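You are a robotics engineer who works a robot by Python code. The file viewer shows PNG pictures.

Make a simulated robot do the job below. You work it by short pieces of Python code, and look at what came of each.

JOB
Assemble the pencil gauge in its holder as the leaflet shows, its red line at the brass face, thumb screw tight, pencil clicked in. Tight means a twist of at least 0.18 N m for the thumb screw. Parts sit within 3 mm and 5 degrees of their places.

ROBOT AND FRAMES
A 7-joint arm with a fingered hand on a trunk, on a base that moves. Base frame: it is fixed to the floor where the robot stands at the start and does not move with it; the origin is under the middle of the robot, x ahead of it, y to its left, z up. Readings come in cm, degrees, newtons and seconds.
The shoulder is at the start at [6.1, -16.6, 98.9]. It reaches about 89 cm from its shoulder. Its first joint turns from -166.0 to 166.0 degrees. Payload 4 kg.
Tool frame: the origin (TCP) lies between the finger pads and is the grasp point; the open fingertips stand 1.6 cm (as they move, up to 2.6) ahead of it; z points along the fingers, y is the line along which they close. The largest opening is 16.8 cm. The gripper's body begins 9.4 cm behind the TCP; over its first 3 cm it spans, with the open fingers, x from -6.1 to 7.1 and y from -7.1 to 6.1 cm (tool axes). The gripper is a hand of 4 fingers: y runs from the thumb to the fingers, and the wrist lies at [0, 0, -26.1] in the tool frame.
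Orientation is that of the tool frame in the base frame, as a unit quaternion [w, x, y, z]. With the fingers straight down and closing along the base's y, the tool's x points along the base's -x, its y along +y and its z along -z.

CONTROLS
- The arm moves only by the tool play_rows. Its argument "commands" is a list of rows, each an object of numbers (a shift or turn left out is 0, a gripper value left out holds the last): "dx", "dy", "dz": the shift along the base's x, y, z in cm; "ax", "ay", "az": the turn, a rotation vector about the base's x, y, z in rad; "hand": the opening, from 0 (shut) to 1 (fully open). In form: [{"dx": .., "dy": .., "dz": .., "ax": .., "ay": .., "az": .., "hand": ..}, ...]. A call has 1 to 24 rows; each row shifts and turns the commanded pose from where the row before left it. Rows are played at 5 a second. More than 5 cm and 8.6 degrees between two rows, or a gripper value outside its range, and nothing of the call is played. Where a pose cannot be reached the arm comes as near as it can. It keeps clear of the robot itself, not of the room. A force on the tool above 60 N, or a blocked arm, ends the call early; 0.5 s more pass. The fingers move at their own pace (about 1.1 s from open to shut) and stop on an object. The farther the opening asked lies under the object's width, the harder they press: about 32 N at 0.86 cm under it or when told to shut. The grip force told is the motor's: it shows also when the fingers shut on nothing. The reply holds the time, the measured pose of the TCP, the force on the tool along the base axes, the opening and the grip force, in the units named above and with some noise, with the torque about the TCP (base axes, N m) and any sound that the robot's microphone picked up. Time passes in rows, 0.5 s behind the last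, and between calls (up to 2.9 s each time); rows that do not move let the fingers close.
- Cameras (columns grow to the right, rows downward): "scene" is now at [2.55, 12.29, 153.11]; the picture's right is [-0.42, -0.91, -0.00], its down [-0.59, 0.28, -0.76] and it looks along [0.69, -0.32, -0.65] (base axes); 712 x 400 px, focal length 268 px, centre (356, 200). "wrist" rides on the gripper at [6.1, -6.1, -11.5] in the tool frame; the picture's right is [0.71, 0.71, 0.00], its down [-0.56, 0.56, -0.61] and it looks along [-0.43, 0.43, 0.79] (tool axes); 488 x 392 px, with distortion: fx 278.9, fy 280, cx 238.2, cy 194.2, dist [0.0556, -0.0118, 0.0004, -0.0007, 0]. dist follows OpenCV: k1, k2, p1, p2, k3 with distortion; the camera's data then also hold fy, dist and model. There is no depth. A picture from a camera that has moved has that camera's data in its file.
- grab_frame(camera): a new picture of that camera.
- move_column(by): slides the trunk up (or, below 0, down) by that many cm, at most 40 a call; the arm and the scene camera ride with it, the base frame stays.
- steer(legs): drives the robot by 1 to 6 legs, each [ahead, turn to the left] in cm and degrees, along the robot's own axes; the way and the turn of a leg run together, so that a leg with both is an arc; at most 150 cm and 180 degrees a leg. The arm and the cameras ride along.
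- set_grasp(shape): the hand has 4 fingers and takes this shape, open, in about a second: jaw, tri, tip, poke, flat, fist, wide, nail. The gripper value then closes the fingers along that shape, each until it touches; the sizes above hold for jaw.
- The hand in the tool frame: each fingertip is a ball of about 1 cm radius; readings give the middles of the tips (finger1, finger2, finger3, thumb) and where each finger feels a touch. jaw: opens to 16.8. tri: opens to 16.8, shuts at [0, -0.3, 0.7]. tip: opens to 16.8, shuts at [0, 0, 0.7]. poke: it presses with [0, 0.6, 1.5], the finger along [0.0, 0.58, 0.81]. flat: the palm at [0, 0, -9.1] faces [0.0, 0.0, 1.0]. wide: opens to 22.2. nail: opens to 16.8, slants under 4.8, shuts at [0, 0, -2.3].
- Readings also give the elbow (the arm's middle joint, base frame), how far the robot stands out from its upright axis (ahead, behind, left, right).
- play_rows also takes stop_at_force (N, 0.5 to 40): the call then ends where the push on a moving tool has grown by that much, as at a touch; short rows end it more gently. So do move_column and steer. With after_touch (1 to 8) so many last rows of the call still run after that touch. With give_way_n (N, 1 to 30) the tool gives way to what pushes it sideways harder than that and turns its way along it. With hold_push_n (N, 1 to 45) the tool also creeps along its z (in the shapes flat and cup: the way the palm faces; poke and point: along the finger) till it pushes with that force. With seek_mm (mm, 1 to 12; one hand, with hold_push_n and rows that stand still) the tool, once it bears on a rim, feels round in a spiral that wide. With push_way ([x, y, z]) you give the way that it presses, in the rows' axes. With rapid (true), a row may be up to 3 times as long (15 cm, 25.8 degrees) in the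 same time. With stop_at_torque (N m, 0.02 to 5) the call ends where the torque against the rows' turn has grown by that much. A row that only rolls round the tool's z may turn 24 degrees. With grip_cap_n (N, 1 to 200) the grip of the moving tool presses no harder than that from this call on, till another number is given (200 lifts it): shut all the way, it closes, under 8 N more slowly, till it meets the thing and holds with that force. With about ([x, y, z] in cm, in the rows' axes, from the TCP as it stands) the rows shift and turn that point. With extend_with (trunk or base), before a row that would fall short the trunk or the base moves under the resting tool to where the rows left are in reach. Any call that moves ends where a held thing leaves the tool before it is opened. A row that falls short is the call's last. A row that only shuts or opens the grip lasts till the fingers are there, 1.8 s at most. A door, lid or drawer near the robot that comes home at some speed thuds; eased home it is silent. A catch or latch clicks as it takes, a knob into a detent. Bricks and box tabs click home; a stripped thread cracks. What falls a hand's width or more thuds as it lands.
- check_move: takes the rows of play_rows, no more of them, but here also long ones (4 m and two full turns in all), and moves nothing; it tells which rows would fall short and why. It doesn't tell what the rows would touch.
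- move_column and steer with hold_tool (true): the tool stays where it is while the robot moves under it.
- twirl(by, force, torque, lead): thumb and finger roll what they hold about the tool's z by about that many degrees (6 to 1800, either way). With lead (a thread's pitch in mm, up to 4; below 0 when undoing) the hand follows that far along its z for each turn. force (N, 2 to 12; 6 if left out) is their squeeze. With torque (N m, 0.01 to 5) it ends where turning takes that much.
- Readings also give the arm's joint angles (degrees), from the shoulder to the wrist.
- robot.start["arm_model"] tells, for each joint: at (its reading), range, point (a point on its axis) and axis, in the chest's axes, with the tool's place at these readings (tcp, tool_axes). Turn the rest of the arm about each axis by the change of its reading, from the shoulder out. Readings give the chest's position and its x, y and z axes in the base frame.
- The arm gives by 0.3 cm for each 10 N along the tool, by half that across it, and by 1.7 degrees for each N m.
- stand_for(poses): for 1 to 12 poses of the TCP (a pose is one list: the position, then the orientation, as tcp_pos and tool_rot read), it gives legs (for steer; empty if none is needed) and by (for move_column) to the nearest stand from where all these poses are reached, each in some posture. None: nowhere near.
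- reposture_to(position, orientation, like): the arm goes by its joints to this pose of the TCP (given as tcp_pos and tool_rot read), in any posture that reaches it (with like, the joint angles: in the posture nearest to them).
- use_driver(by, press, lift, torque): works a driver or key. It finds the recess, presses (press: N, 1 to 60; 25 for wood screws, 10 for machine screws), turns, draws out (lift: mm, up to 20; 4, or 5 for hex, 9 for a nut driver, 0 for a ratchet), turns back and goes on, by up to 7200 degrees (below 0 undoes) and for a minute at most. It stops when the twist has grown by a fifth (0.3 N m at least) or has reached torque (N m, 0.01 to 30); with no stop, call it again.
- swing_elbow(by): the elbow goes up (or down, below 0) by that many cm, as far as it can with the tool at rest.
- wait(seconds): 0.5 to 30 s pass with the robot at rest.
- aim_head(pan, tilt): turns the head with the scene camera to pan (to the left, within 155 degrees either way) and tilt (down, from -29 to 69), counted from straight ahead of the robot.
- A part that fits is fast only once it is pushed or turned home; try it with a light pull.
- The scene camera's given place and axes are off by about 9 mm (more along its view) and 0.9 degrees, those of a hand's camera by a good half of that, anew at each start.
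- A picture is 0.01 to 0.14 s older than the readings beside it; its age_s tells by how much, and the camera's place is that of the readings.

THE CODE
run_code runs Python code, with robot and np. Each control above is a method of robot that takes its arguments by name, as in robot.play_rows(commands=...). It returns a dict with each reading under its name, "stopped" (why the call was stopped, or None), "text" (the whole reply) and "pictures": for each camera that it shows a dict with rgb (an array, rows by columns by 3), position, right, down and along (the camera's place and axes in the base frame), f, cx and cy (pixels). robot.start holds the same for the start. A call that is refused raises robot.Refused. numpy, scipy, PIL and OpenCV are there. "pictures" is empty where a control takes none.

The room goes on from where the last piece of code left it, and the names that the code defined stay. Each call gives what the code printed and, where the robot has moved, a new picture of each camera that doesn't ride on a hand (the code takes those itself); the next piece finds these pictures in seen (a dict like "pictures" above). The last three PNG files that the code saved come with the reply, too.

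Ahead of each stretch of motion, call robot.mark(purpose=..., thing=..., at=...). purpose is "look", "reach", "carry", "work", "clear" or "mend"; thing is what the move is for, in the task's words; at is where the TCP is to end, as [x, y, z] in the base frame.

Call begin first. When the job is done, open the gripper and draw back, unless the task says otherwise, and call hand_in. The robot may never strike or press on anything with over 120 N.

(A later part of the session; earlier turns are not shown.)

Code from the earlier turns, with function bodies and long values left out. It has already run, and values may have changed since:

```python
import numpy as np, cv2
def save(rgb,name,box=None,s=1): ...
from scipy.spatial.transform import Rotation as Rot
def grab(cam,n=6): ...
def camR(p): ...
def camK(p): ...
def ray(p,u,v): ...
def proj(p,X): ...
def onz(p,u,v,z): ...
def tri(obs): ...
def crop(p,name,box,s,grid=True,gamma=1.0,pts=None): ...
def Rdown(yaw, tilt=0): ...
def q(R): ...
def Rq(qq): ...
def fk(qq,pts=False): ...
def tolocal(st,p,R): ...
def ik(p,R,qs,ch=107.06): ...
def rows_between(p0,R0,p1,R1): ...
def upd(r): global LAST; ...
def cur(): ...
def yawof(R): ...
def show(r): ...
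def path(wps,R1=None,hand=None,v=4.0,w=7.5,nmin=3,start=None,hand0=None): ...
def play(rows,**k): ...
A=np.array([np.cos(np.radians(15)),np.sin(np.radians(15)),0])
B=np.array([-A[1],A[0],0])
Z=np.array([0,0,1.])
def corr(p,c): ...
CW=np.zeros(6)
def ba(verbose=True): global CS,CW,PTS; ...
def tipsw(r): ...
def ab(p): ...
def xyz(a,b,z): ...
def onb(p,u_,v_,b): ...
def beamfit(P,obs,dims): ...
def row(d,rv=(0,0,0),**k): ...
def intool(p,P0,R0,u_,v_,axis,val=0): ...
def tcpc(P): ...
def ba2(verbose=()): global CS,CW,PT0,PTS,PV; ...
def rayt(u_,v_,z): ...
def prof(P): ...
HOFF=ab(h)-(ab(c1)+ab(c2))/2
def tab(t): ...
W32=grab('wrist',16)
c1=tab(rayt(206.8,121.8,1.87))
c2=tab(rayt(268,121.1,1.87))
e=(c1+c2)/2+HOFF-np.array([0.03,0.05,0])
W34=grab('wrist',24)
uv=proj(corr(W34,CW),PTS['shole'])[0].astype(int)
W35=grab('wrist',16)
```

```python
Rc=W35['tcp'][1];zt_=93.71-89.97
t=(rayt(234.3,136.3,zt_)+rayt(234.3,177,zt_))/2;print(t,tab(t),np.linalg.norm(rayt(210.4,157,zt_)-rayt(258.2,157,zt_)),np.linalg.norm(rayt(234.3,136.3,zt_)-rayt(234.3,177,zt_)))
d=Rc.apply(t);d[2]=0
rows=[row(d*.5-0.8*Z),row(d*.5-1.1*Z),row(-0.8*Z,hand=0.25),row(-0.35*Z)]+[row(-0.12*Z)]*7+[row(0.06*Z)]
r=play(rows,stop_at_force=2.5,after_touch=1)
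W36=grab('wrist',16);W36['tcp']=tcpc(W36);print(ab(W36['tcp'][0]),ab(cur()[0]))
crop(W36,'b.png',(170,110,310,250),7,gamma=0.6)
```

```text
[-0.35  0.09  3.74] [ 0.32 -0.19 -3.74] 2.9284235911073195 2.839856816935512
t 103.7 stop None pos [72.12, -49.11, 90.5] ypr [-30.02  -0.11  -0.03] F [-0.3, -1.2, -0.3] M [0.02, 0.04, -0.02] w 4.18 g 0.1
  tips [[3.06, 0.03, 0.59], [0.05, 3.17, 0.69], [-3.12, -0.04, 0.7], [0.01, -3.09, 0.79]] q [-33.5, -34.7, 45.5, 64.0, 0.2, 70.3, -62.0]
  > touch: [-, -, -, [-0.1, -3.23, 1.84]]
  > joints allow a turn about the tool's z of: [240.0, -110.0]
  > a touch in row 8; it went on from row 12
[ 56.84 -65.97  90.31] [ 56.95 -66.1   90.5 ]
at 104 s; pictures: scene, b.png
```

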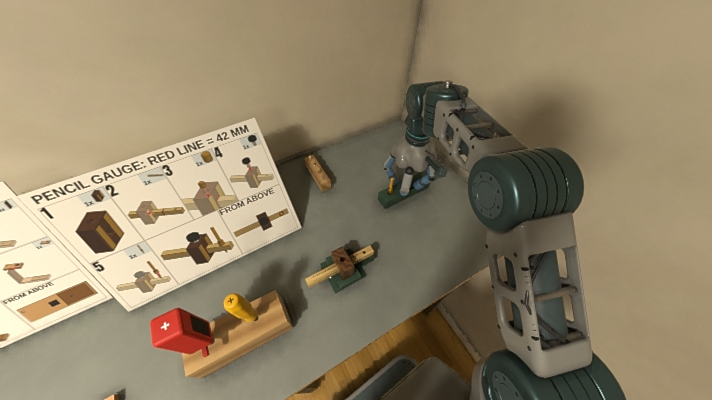

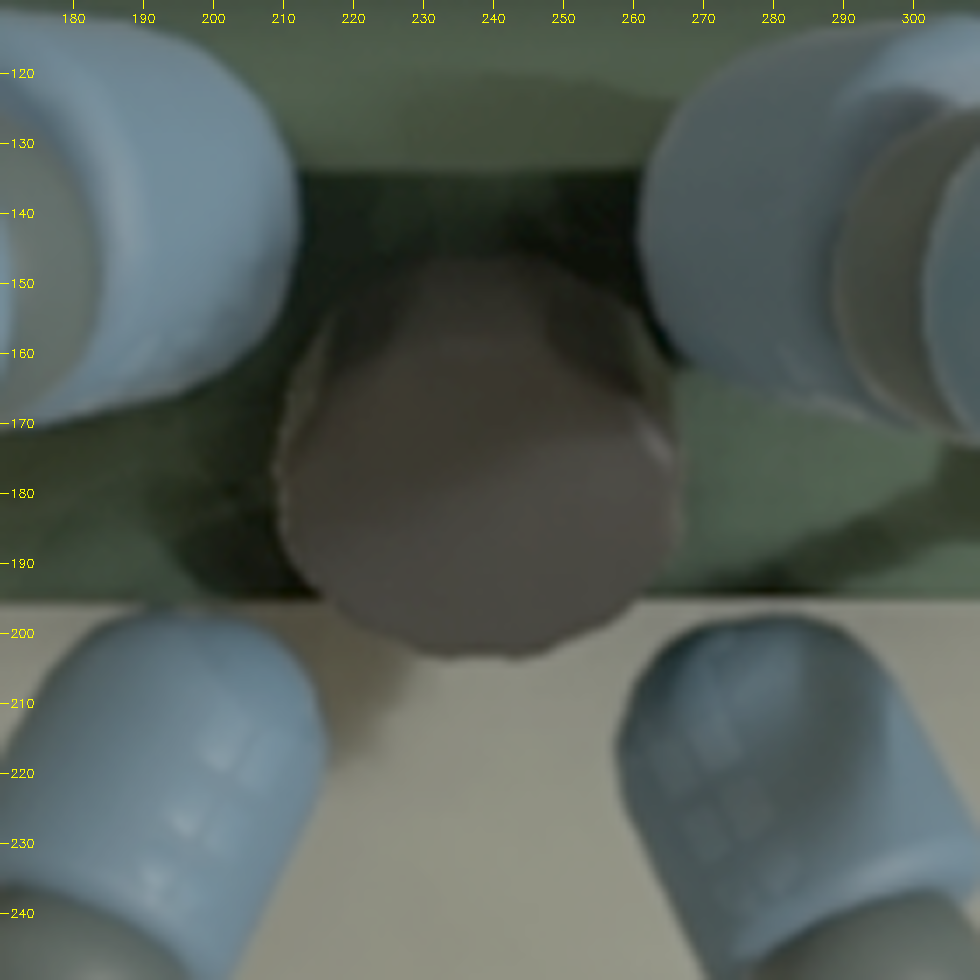

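```python
Rc=W36['tcp'][1];zt_=90.4-89.97
print(tab(rayt(238.2,203.6,zt_)),np.linalg.norm(rayt(208.7,180,zt_)-rayt(267.5,180,zt_)))
r=play([row(-0.2*A+0.05*B+0.03*Z),row(-0.03*Z,hand=0.2),row(0*Z,hand=0),row(0*Z)],grip_cap_n=5)
W37=grab('wrist',16);W37['tcp']=tcpc(W37);print(ab(W37['tcp'][0]),ab(cur()[0]))
crop(W37,'b.png',(170,110,310,250),7,gamma=0.6)
```

```text
[ 1.23  0.06 -0.43] 2.9764104906644833
t 105.5 stop None pos [71.86, -48.97, 90.57] ypr [-29.91  -0.11  -0.03] F [0.3, 1.1, 0.5] M [0.04, 0.0, -0.02] w 3.16 g 5.2
  tips [[2.17, -0.03, 0.42], [0.0, 2.03, 0.55], [-2.22, -0.01, 0.54], [0.0, -2.25, 0.39]] q [-33.2, -35.0, 45.0, 64.7, 0.1, 70.1, -61.8]
  > mean force: [-0.3, -0.17, 0.14]
  > touch: [[1.37, 0.05, 0.59], [0.06, 1.26, 0.61], [-1.28, 0.06, 0.51], [-0.07, -1.54, 0.7]]
  > joints allow a turn about the tool's z of: [240.0, -110.0]
[ 56.67 -65.92  90.48] [ 56.74 -65.9   90.57]
at 106 s; pictures: scene, b.png
```

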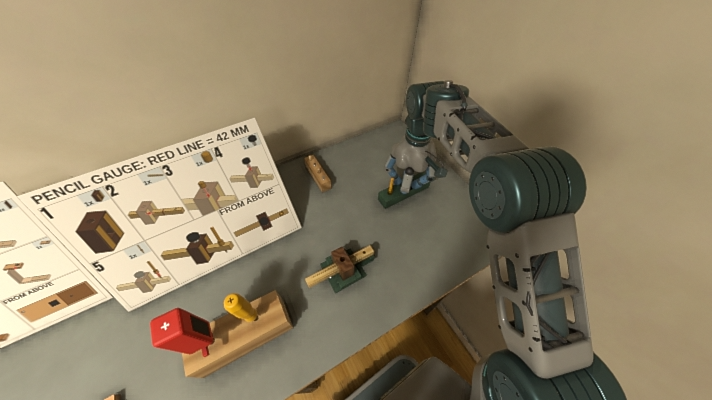

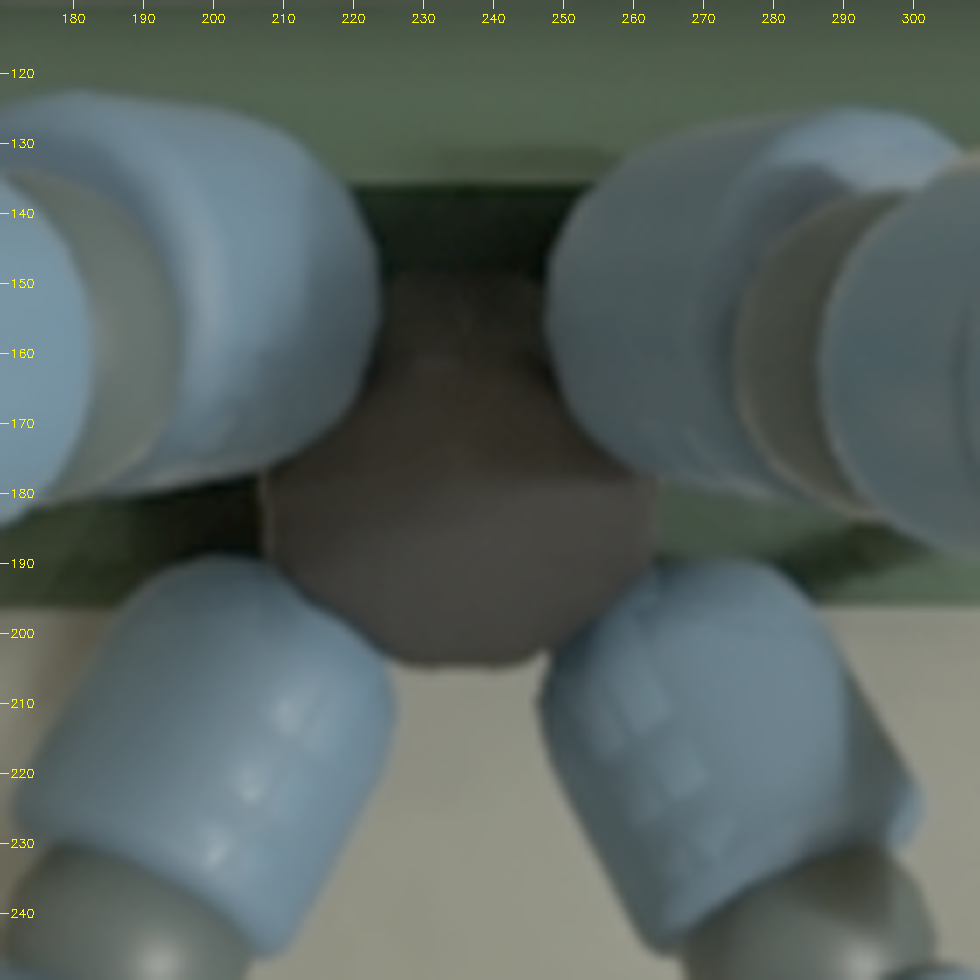

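```python
r=play([dict(dz=0)]*7,hold_push_n=12,grip_cap_n=2.5)
W37=grab('wrist',16);W37['tcp']=tcpc(W37);print(ab(W37['tcp'][0]),ab(cur()[0]))
crop(W37,'b.png',(170,110,310,250),7,gamma=0.6)
```

```text
t 107.1 stop None pos [71.79, -48.97, 90.12] ypr [-30.02  -0.38  -0.34] F [-0.7, -1.2, 11.2] M [-0.13, 0.13, -0.02] w 3.4 g 2.5
  tips [[2.17, -0.03, 0.42], [0.04, 2.1, 0.48], [-2.22, -0.01, 0.54], [0.0, -2.25, 0.39]] q [-33.2, -35.2, 45.3, 64.9, 0.7, 69.5, -62.0]
  > mean force: [-0.51, -0.44, 9.13]
  > touch: [[1.67, 0.0, 0.86], [0.0, 1.24, 0.52], [-1.82, 0.01, 1.01], [0.24, -2.14, 1.51]]
  > joints allow a turn about the tool's z of: [240.0, -110.0]
[ 56.72 -65.89  90.11] [ 56.67 -65.88  90.12]
at 107 s; pictures: scene, b.png
```

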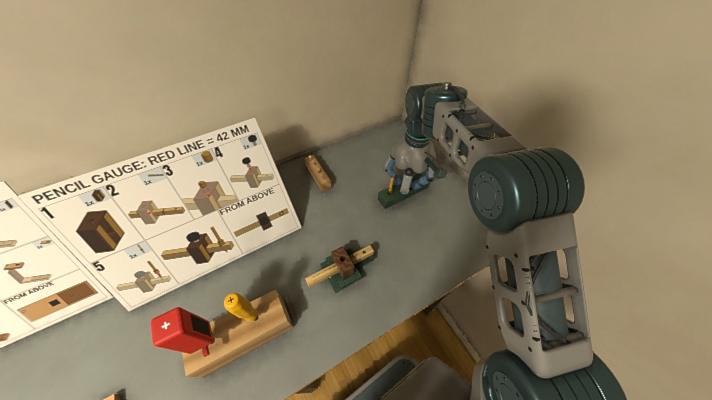

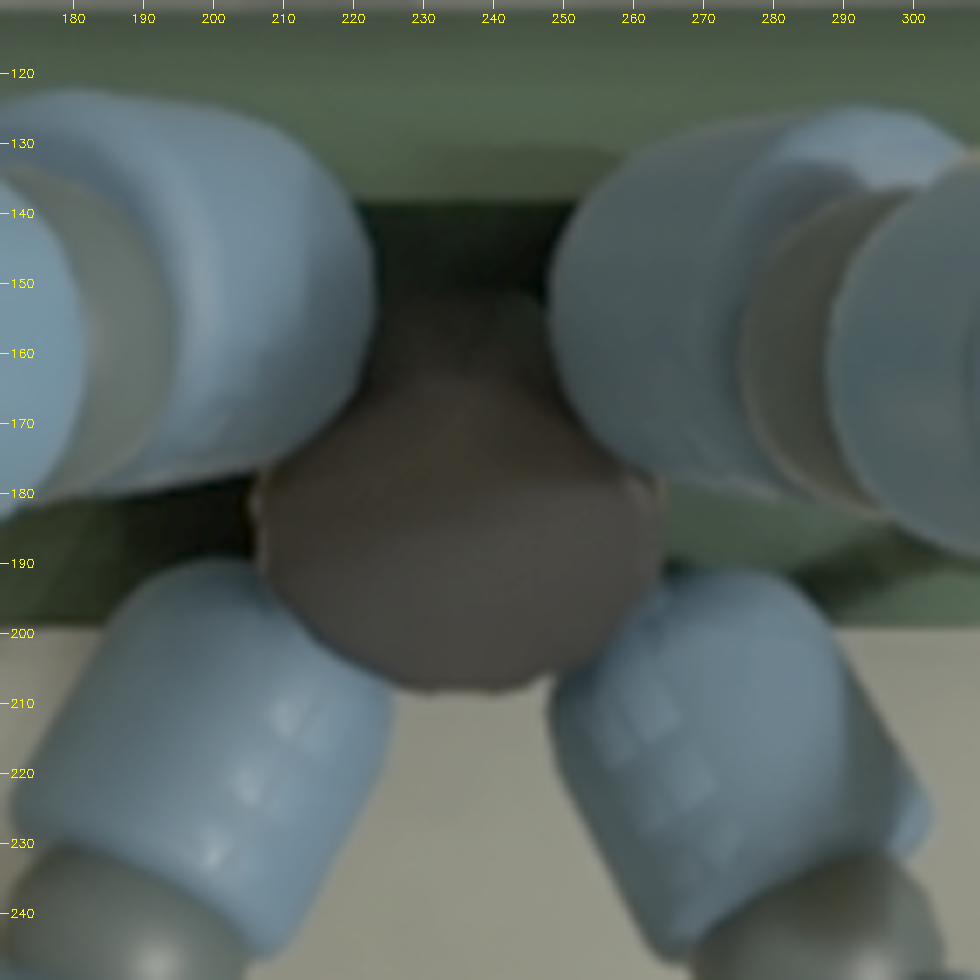

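```python
robot.mark(purpose='carry',thing='thumb screw',at=list(xyz(44.32,-39.07,95)))
r=play([row(0.2*Z),row(0.3*Z),row(0.5*Z),row(0.8*Z),row(0.8*Z),row(0.8*Z),row(0.8*Z),row(0.6*Z)],grip_cap_n=6)
W38=grab('wrist',16);W38['tcp']=tcpc(W38);print(ab(W38['tcp'][0]),ab(cur()[0]))
crop(W38,'b.png',(170,90,310,250),6,gamma=0.55)
S4=grab('scene',12);crop(S4,'a.png',(375,150,445,215),12,gamma=0.7)
```

```text
t 109.1 stop None pos [71.57, -48.92, 94.46] ypr [-30.02  -0.11  -0.03] F [1.5, -0.9, -1.6] M [0.01, -0.04, 0.0] w 3.23 g 6.1
  tips [[2.17, -0.03, 0.42], [0.02, 2.06, 0.5], [-2.22, -0.01, 0.54], [0.0, -2.25, 0.39]] q [-34.5, -33.5, 42.0, 61.9, 0.2, 75.8, -62.1]
  > touch: [[1.34, 0.01, 0.6], [-0.09, 1.31, 0.47], [-1.38, 0.0, 0.61], [0.0, -1.51, 0.61]]
  > joints allow a turn about the tool's z of: [240.0, -110.0]
[ 56.68 -65.83  94.64] [ 56.47 -65.78  94.46]
at 109 s; pictures: scene, b.png, a.png
```

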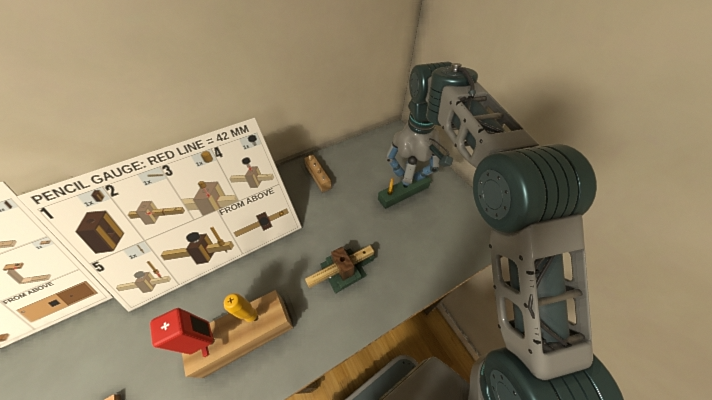

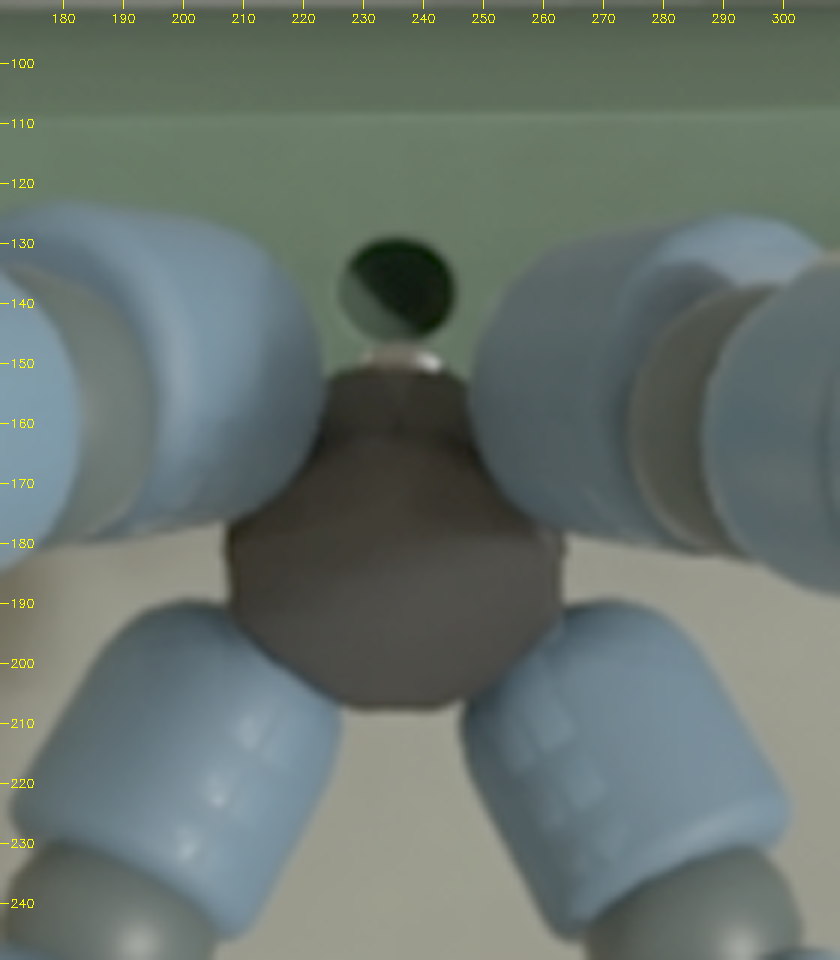

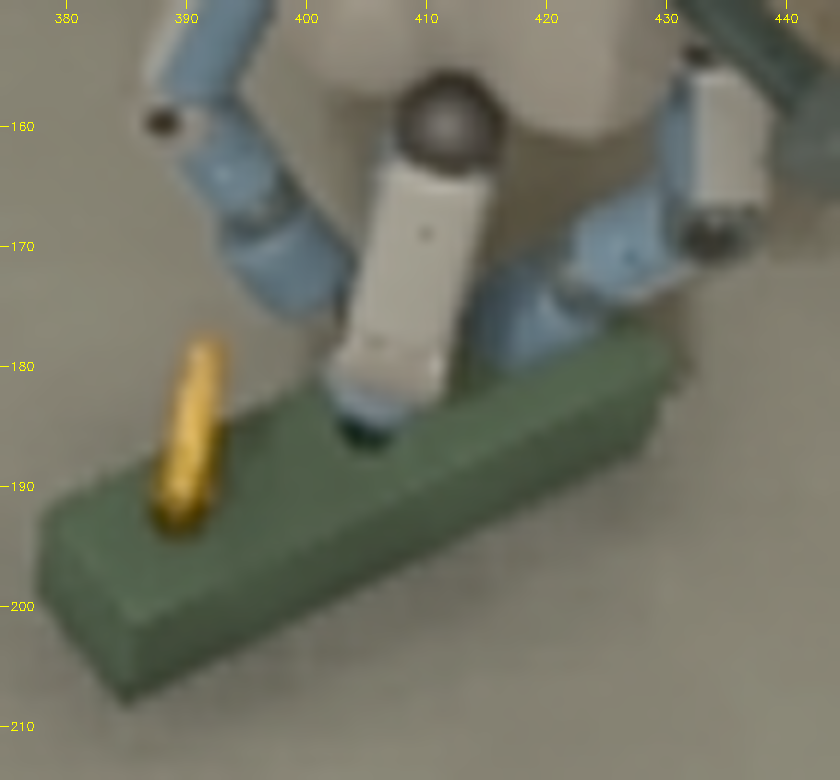

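```python
rows=path([xyz(54.5,-65.7,98.3),xyz(48,-57,99.5),xyz(44.6,-42,98.6),xyz(44.38,-39.0,97.3)],Rdown(-30),v=2.8);print(len(rows))
r=play(rows)
W39=grab('wrist',16);W39['tcp']=tcpc(W39);print(ab(W39['tcp'][0]),ab(cur()[0]))
crop(W39,'b.png',(190,75,290,215),8,gamma=0.55)
```

```text
17
t 112.9 stop None pos [53.02, -26.26, 97.17] ypr [-30.02  -0.08  -0.14] F [0.1, -0.4, -2.0] M [0.02, 0.02, -0.01] w 3.25 g 5.7
  tips [[2.17, -0.03, 0.42], [0.02, 2.06, 0.5], [-2.22, -0.01, 0.54], [0.0, -2.25, 0.39]] q [-38.3, -65.7, 10.5, 104.1, 0.4, 65.2, -26.4]
  > touch: [[1.35, 0.02, 0.58], [-0.02, 1.26, 0.47], [-1.42, -0.08, 0.63], [-0.05, -1.49, 0.59]]
  > joints allow a turn about the tool's z of: [200.0, -140.0]
[ 44.56 -39.08  97.19] [ 44.42 -39.09  97.17]
at 113 s; pictures: scene, b.png
```

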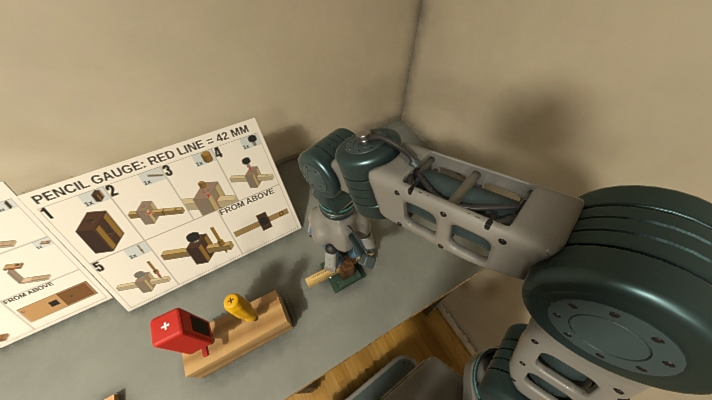

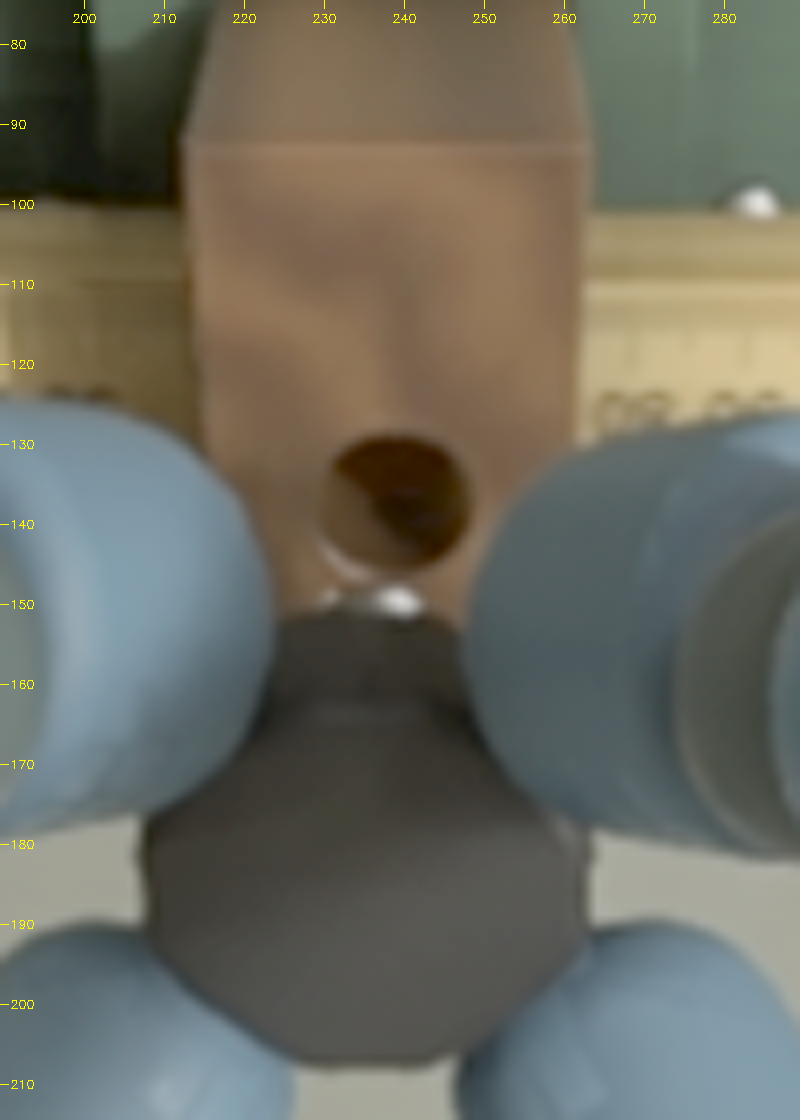

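```python
Rc=W39['tcp'][1]
hh=tab(rayt(238.8,137.4,5.42));kn=(tab(rayt(235.3,208,0.15))+tab(rayt(235.3,163.3,0.15)))/2;kb=tab(rayt(235.5,150.6,1.57));print(hh,kn,kb,tab(rayt(236.3,147,3.0)),np.linalg.norm(rayt(206.8,183,0.15)-rayt(263.8,183,.15)),np.linalg.norm(rayt(235.3,208,0.15)-rayt(235.3,163.3,0.15)))
e=hh-np.array([kn[0],(kn[1]+tab(rayt(236.3,147,3.0))[1])/2,0]);print(e)
d=e[0]*A+e[1]*B
r=play([row(d*.6-0.5*Z),row(d*.4-0.8*Z),row(-0.5*Z),row(-0.2*Z)])
W40=grab('wrist',16);W40['tcp']=tcpc(W40);print(ab(W40['tcp'][0]),ab(cur()[0]))
crop(W40,'b.png',(190,90,290,215),8,gamma=0.55)
```

```text
[-0.19  0.07 -5.42] [-0.08 -0.08 -0.15] [-1.35 -0.09 -1.57] [-0.8  -0.06 -3.  ] 2.838670214573071 2.7616397878057355
[-0.11  0.14 -5.42]
t 114.3 stop None pos [53.03, -26.21, 95.4] ypr [-30.02  -0.11  -0.03] F [-0.2, -0.2, 3.6] M [-0.02, -0.02, -0.01] w 3.23 g 5.7
  tips [[2.17, -0.03, 0.42], [-0.06, 2.09, 0.41], [-2.22, -0.01, 0.54], [0.04, -2.38, 0.56]] q [-38.0, -66.3, 11.9, 106.1, 0.3, 61.7, -25.9]
  > touch: [[1.34, 0.04, 0.48], [0.06, 1.3, 0.51], [-1.35, 0.04, 0.51], [0.0, -1.51, 0.63]]
  > joints allow a turn about the tool's z of: [200.0, -140.0]
[ 44.33 -38.96  95.35] [ 44.44 -39.04  95.4 ]
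at 114 s; pictures: scene, b.png
```

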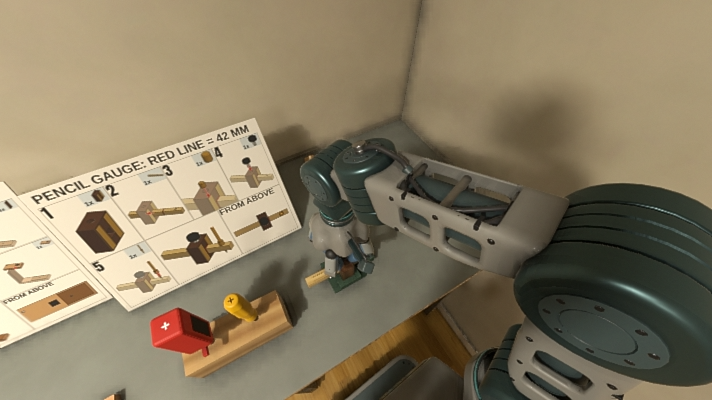

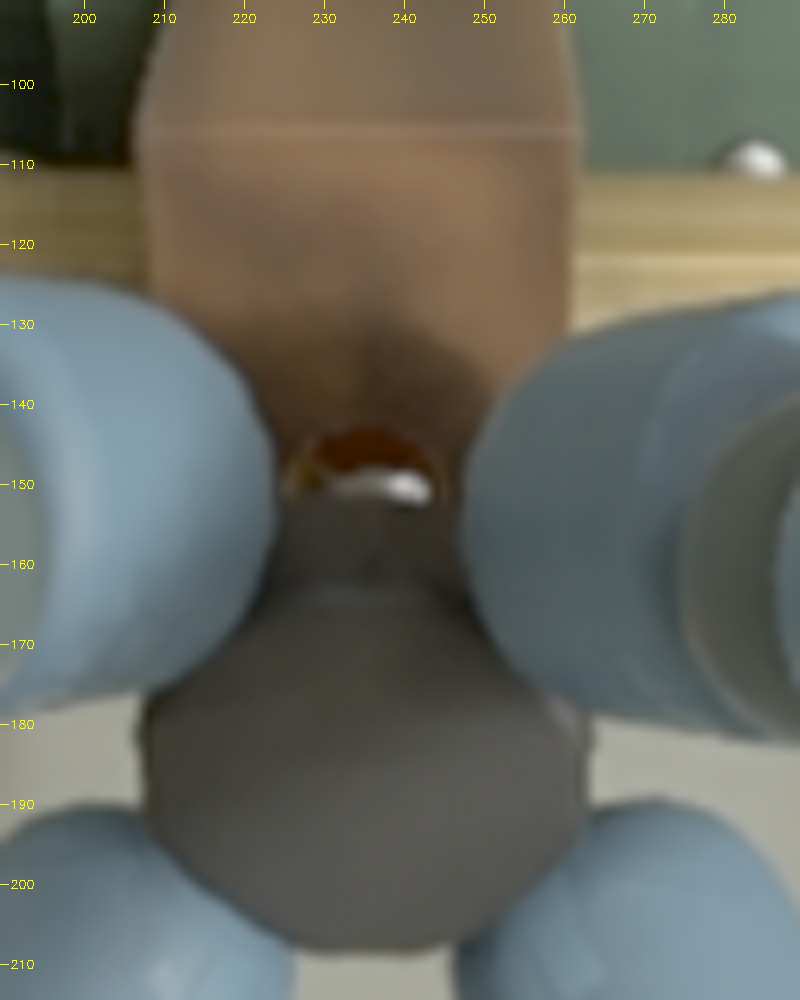

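```python
W40=grab('wrist',32);W40['tcp']=tcpc(W40)
crop(W40,'a.png',(215,130,255,165),24,gamma=0.45)
crop(W39,'b.png',(215,122,255,160),24,gamma=0.5)
crop(W38,'c.png',(215,122,255,160),24,gamma=0.5)
Rc=W40['tcp'][1]
c1=tab(rayt(206.3,106,3.62));c2=tab(rayt(262.3,106,3.62));print((c1+c2)/2+HOFF,tab(rayt(235,142.5,3.62)),tab(rayt(236.6,147.6,3.6)))
```

```text
[-0.06 -0.12 -3.63] [-0.76 -0.14 -3.62] [-0.44 -0.05 -3.6 ]
at 114 s; pictures: a.png, b.png, c.png
```

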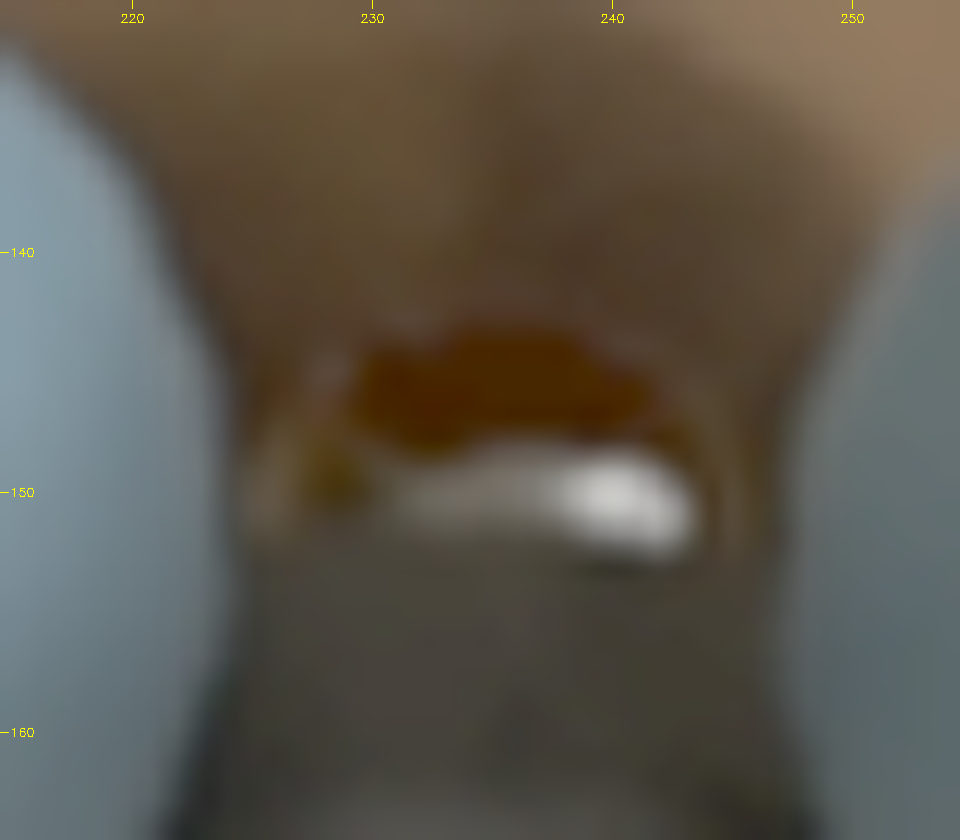

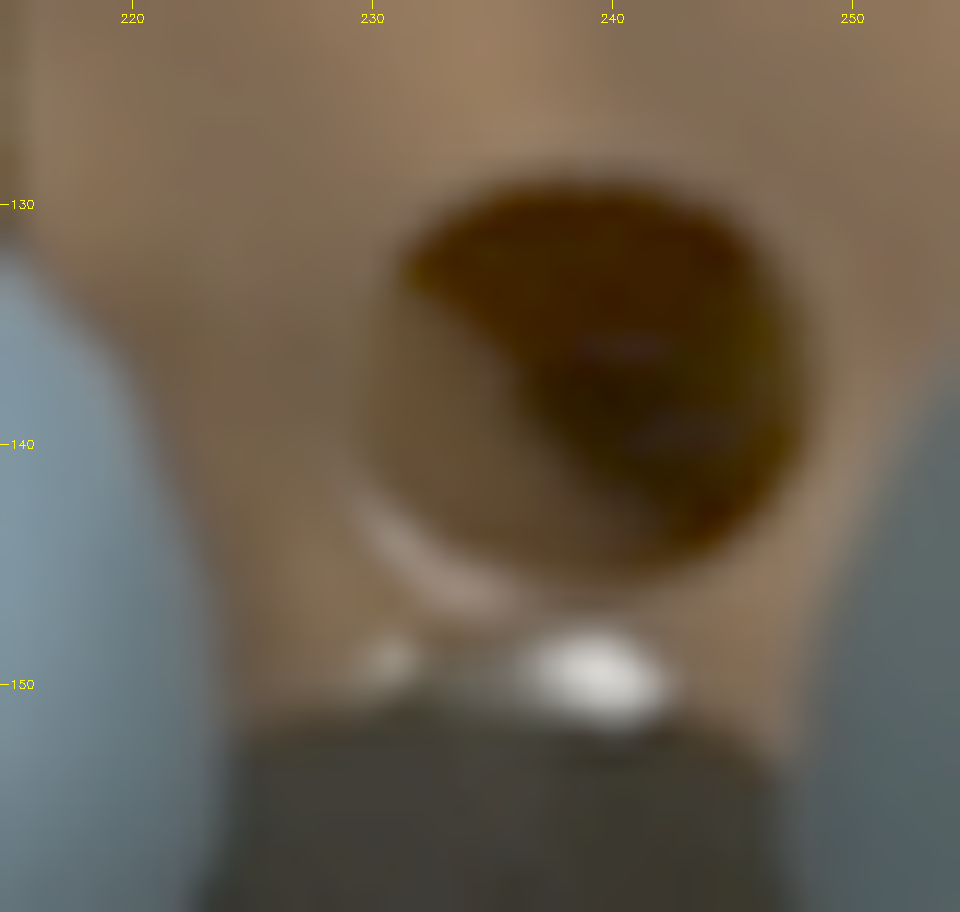

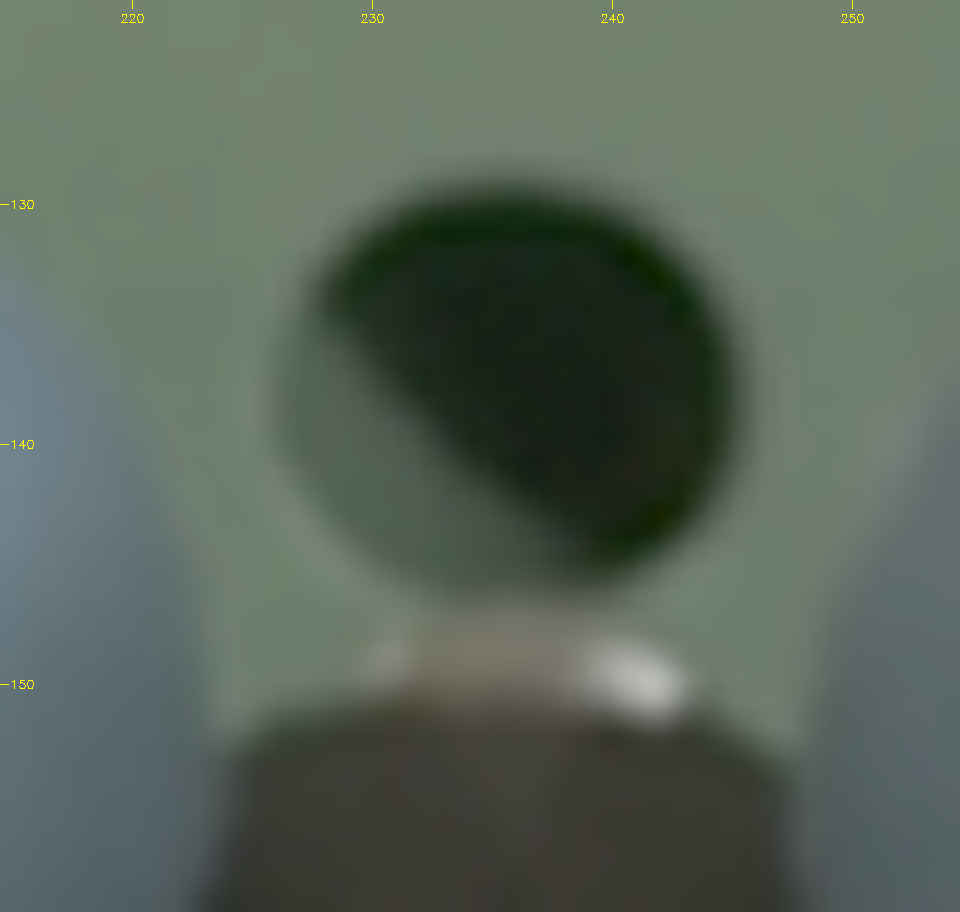

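```python
robot.mark(purpose='work',thing='thumb screw',at=list(cur()[0]-0.3*Z))
ax_=-0.04*A-0.07*B
rows=[row(-0.04*A-0.03*B,(0,0,np.radians(-4)))]+[row(0*Z,(0,0,np.radians(-8.4)))]*10
try:
    r=play(rows,hold_push_n=3,about=[float(ax_[0]),float(ax_[1]),0.0],stop_at_torque=0.12)
except robot.Refused as e_: print(e_)
W41=grab('wrist',16);W41['tcp']=tcpc(W41);print(ab(W41['tcp'][0]),ab(cur()[0]))
crop(W41,'b.png',(170,90,310,230),7,gamma=0.55)
```

```text
t 117.0 stop None pos [52.93, -26.35, 94.8] ypr [-118.31    0.2    -0.12] F [0.0, 1.1, -2.0] M [0.03, 0.03, 0.03] w 3.18 g 6.0
  tips [[2.17, -0.03, 0.42], [-0.06, 2.09, 0.41], [-2.22, -0.01, 0.54], [0.04, -2.38, 0.56]] q [-44.0, -58.6, 9.4, 110.6, 0.0, 60.3, 61.0]
  > touch: [[1.42, 0.02, 0.59], [-0.03, 1.27, 0.49], [-1.45, 0.05, 0.52], [-0.01, -1.52, 0.59]]
  > joints allow a turn about the tool's z of: [120.0, -230.0]
[ 44.42 -39.14  94.89] [ 44.31 -39.15  94.8 ]
at 117 s; pictures: scene, b.png
```

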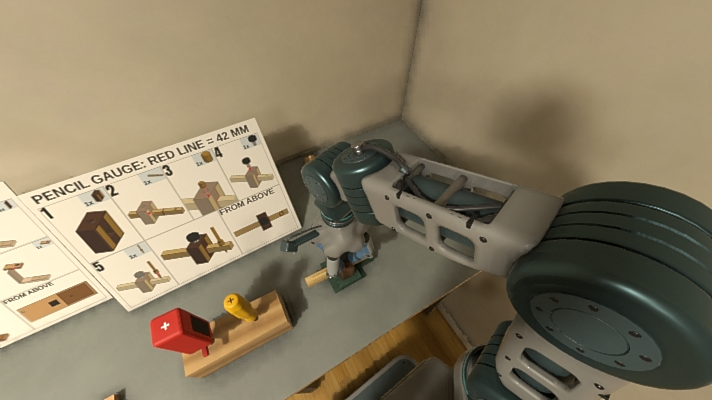

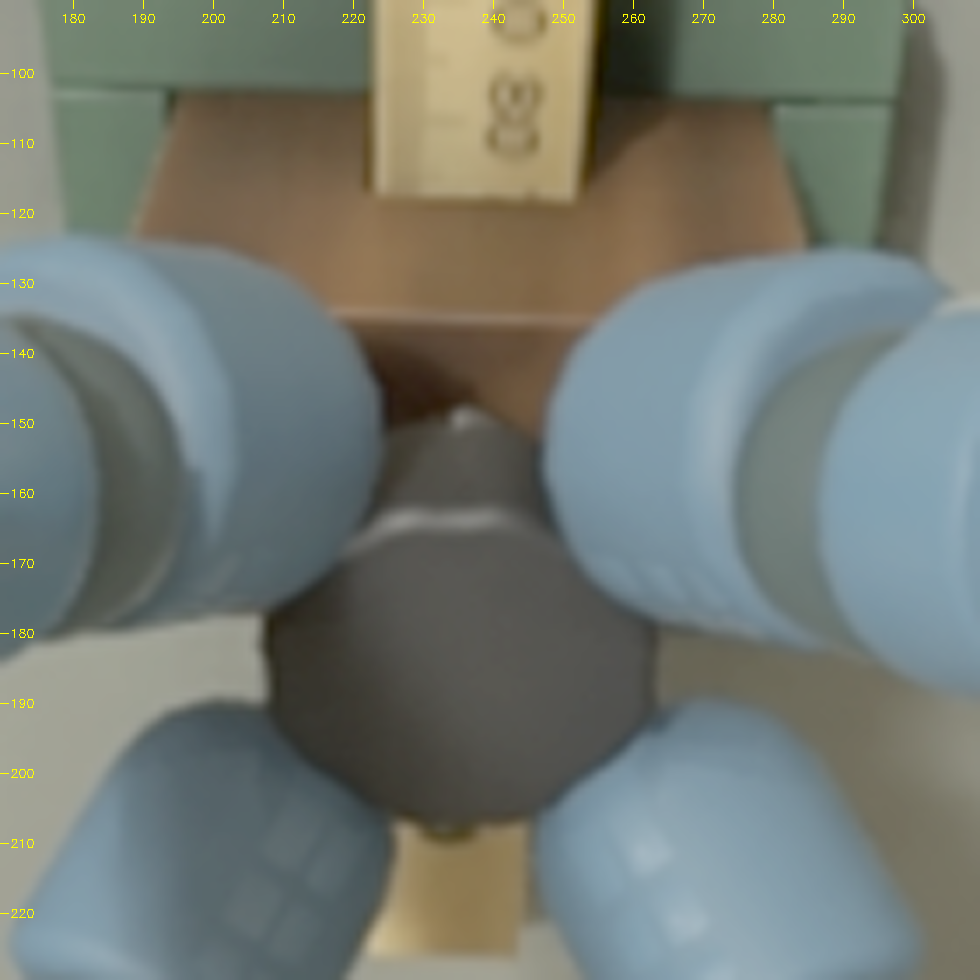

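```python
r=play([row(-0.12*Z)]*12,stop_at_force=3)
W42=grab('wrist',16);W42['tcp']=tcpc(W42);print(ab(W42['tcp'][0]),ab(cur()[0]))
crop(W42,'b.png',(170,90,310,230),7,gamma=0.55)
```

```text
t 118.2 stop stopped in row 3: the force on the tool changed by as much as was asked; the commanded pose now lies on the row's line, as far along as the tool got pos [52.93, -26.32, 94.77] ypr [-118.15    0.04   -0.16] F [-0.6, 0.4, 1.4] M [0.0, 0.02, 0.01] w 3.14 g 5.8
  tips [[2.17, -0.03, 0.42], [-0.01, 2.06, 0.52], [-2.22, -0.01, 0.54], [0.04, -2.38, 0.56]] q [-44.0, -58.7, 9.4, 110.6, 0.1, 60.1, 60.9]
  > touch: [[1.42, -0.05, 0.59], [0.01, 1.3, 0.41], [-1.39, 0.04, 0.64], [-0.05, -1.47, 0.59]]
  > joints allow a turn about the tool's z of: [120.0, -230.0]
  > stopped in row 3: the force on the tool changed by as much as was asked; the commanded pose now lies on the row's line, as far along as the tool got
[ 44.29 -39.13  94.76] [ 44.31 -39.12  94.77]
at 118 s; pictures: scene, b.png
```

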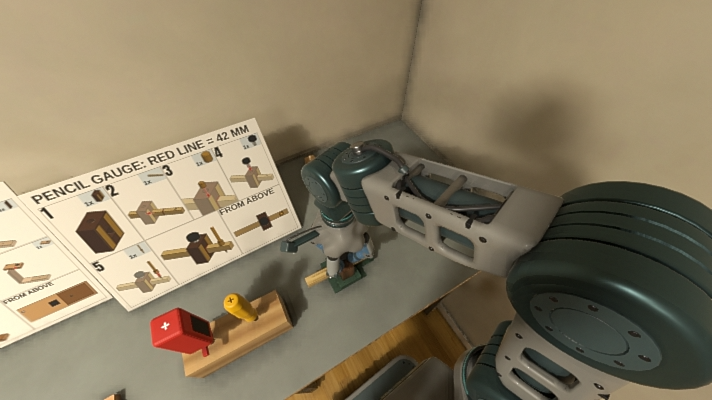

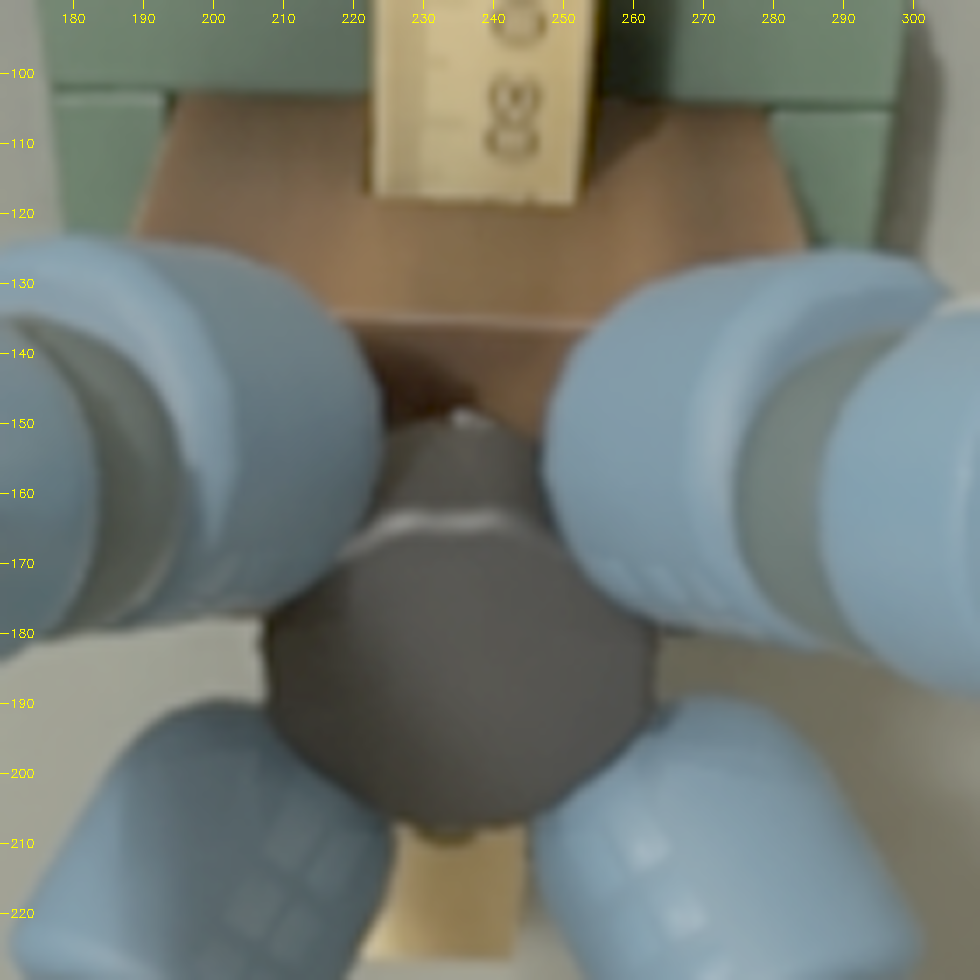

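```python
ax_=cur()[1].apply([-0.02,-0.1,0])
r=play([row(0*Z,(0,0,np.radians(-8.4)))]*12,hold_push_n=3,about=[float(ax_[0]),float(ax_[1]),0.0],stop_at_torque=0.12)
z0=cur()[0][2]
r=play([row(0.1*Z)]*4,stop_at_force=4.5)
print(z0,cur()[0][2])
W43=grab('wrist',16);W43['tcp']=tcpc(W43);print(ab(W43['tcp'][0]),ab(cur()[0]))
crop(W43,'b.png',(170,90,310,230),7,gamma=0.55)
```

```text
t 121.1 stop None pos [52.84, -26.51, 94.81] ypr [140.85  -0.01   0.36] F [1.5, 0.8, 4.0] M [0.02, -0.03, 0.02] w 3.17 g 5.7
  tips [[2.17, -0.03, 0.42], [-0.01, 2.06, 0.52], [-2.22, -0.01, 0.54], [0.04, -2.38, 0.56]] q [-53.4, -45.9, 4.5, 117.0, -0.7, 58.4, 159.3]
  > touch: [[1.35, -0.04, 0.6], [-0.01, 1.28, 0.55], [-1.44, -0.02, 0.48], [0.0, -1.4, 0.62]]
  > joints allow a turn about the tool's z of: [20.0, -330.0]
t 122.5 stop None pos [52.74, -26.41, 95.03] ypr [141.1   -0.01   0.36] F [-0.4, -0.1, -1.0] M [-0.02, 0.0, 0.02] w 3.13 g 6.0
  tips [[2.17, -0.03, 0.42], [-0.01, 2.06, 0.52], [-2.22, -0.01, 0.54], [0.04, -2.38, 0.56]] q [-53.4, -46.0, 4.2, 116.8, -0.6, 58.8, 159.0]
  > touch: [[1.28, 0.01, 0.58], [-0.1, 1.26, 0.5], [-1.42, 0.03, 0.56], [0.01, -1.47, 0.59]]
  > joints allow a turn about the tool's z of: [20.0, -330.0]
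94.81 95.03
[ 44.2  -39.1   95.05] [ 44.11 -39.16  95.03]
at 122 s; pictures: scene, b.png
```

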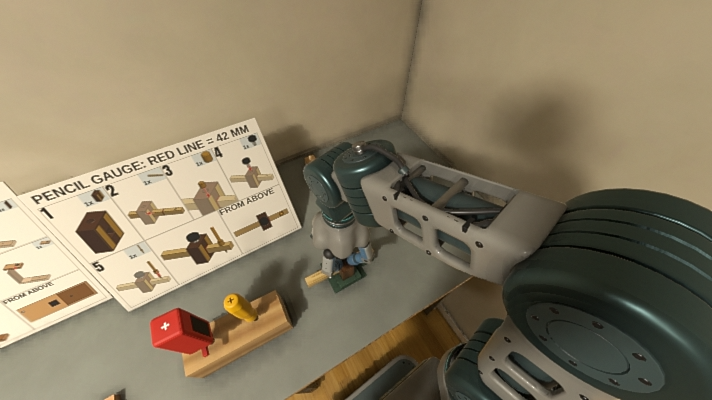

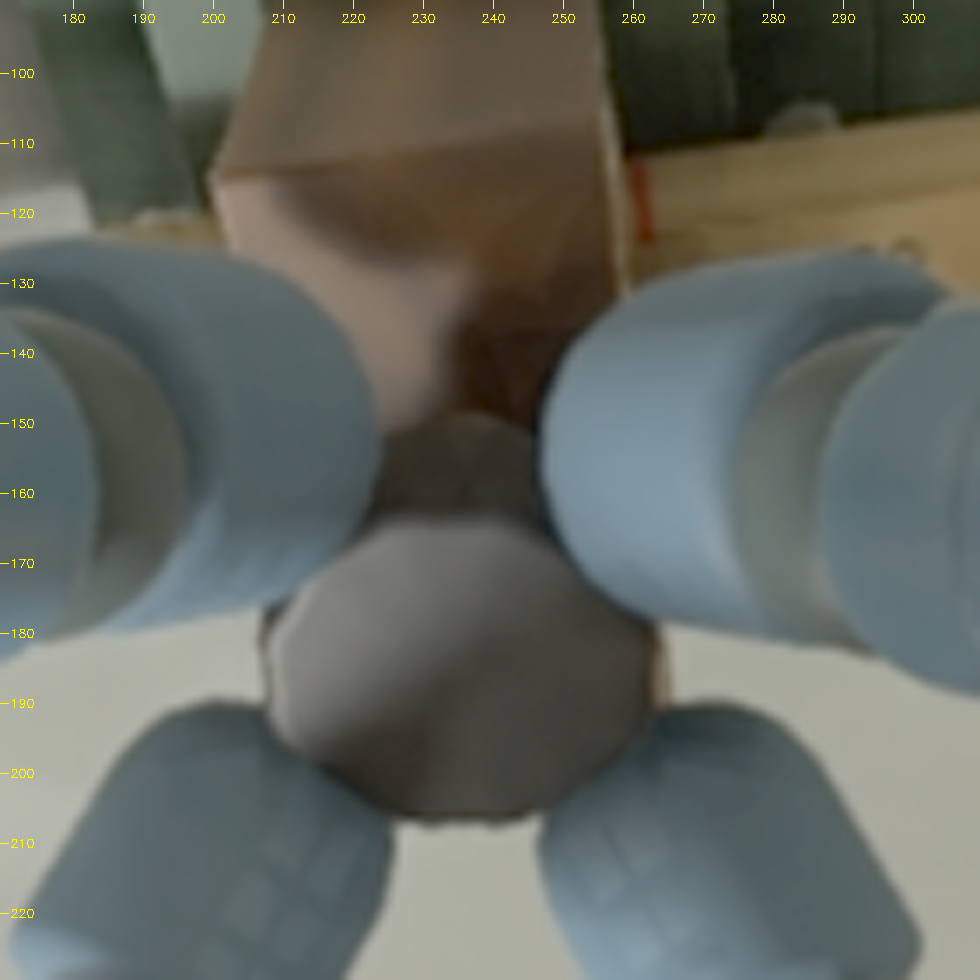

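```python
W43=grab('wrist',24);W43['tcp']=tcpc(W43)
p=corr(W43,CW)
ub=Rot.from_euler('z',0.5,degrees=True)
extra=[xyz(45.25,-40.6,89.2),xyz(45.25,-40.6,87.4)]
crop(W43,'a.png',(150,20,330,140),6,gamma=0.6,pts=proj(p,[PTS[k] for k in ['sFR','sBR','scrF','scrB','plBR']]+extra))
crop(W43,'b.png',(0,0,488,392),2,gamma=0.7)
r=upd(robot.wait(seconds=1.0));show(r)
```

```text
t 123.5 stop None pos [52.75, -26.4, 95.03] ypr [141.1   -0.01   0.36] F [0.1, -0.3, -1.3] M [0.01, -0.01, 0.0] w 3.16 g 5.5
  tips [[2.17, -0.03, 0.42], [-0.01, 2.06, 0.52], [-2.22, -0.01, 0.54], [0.04, -2.38, 0.56]] q [-53.4, -46.0, 4.2, 116.8, -0.7, 58.8, 159.0]
  > mean force: [0.04, 0.11, -1.89]
  > touch: [[1.46, 0.03, 0.58], [-0.01, 1.33, 0.5], [-1.38, -0.01, 0.57], [0.05, -1.51, 0.51]]
at 123 s; pictures: scene, a.png, b.png
```

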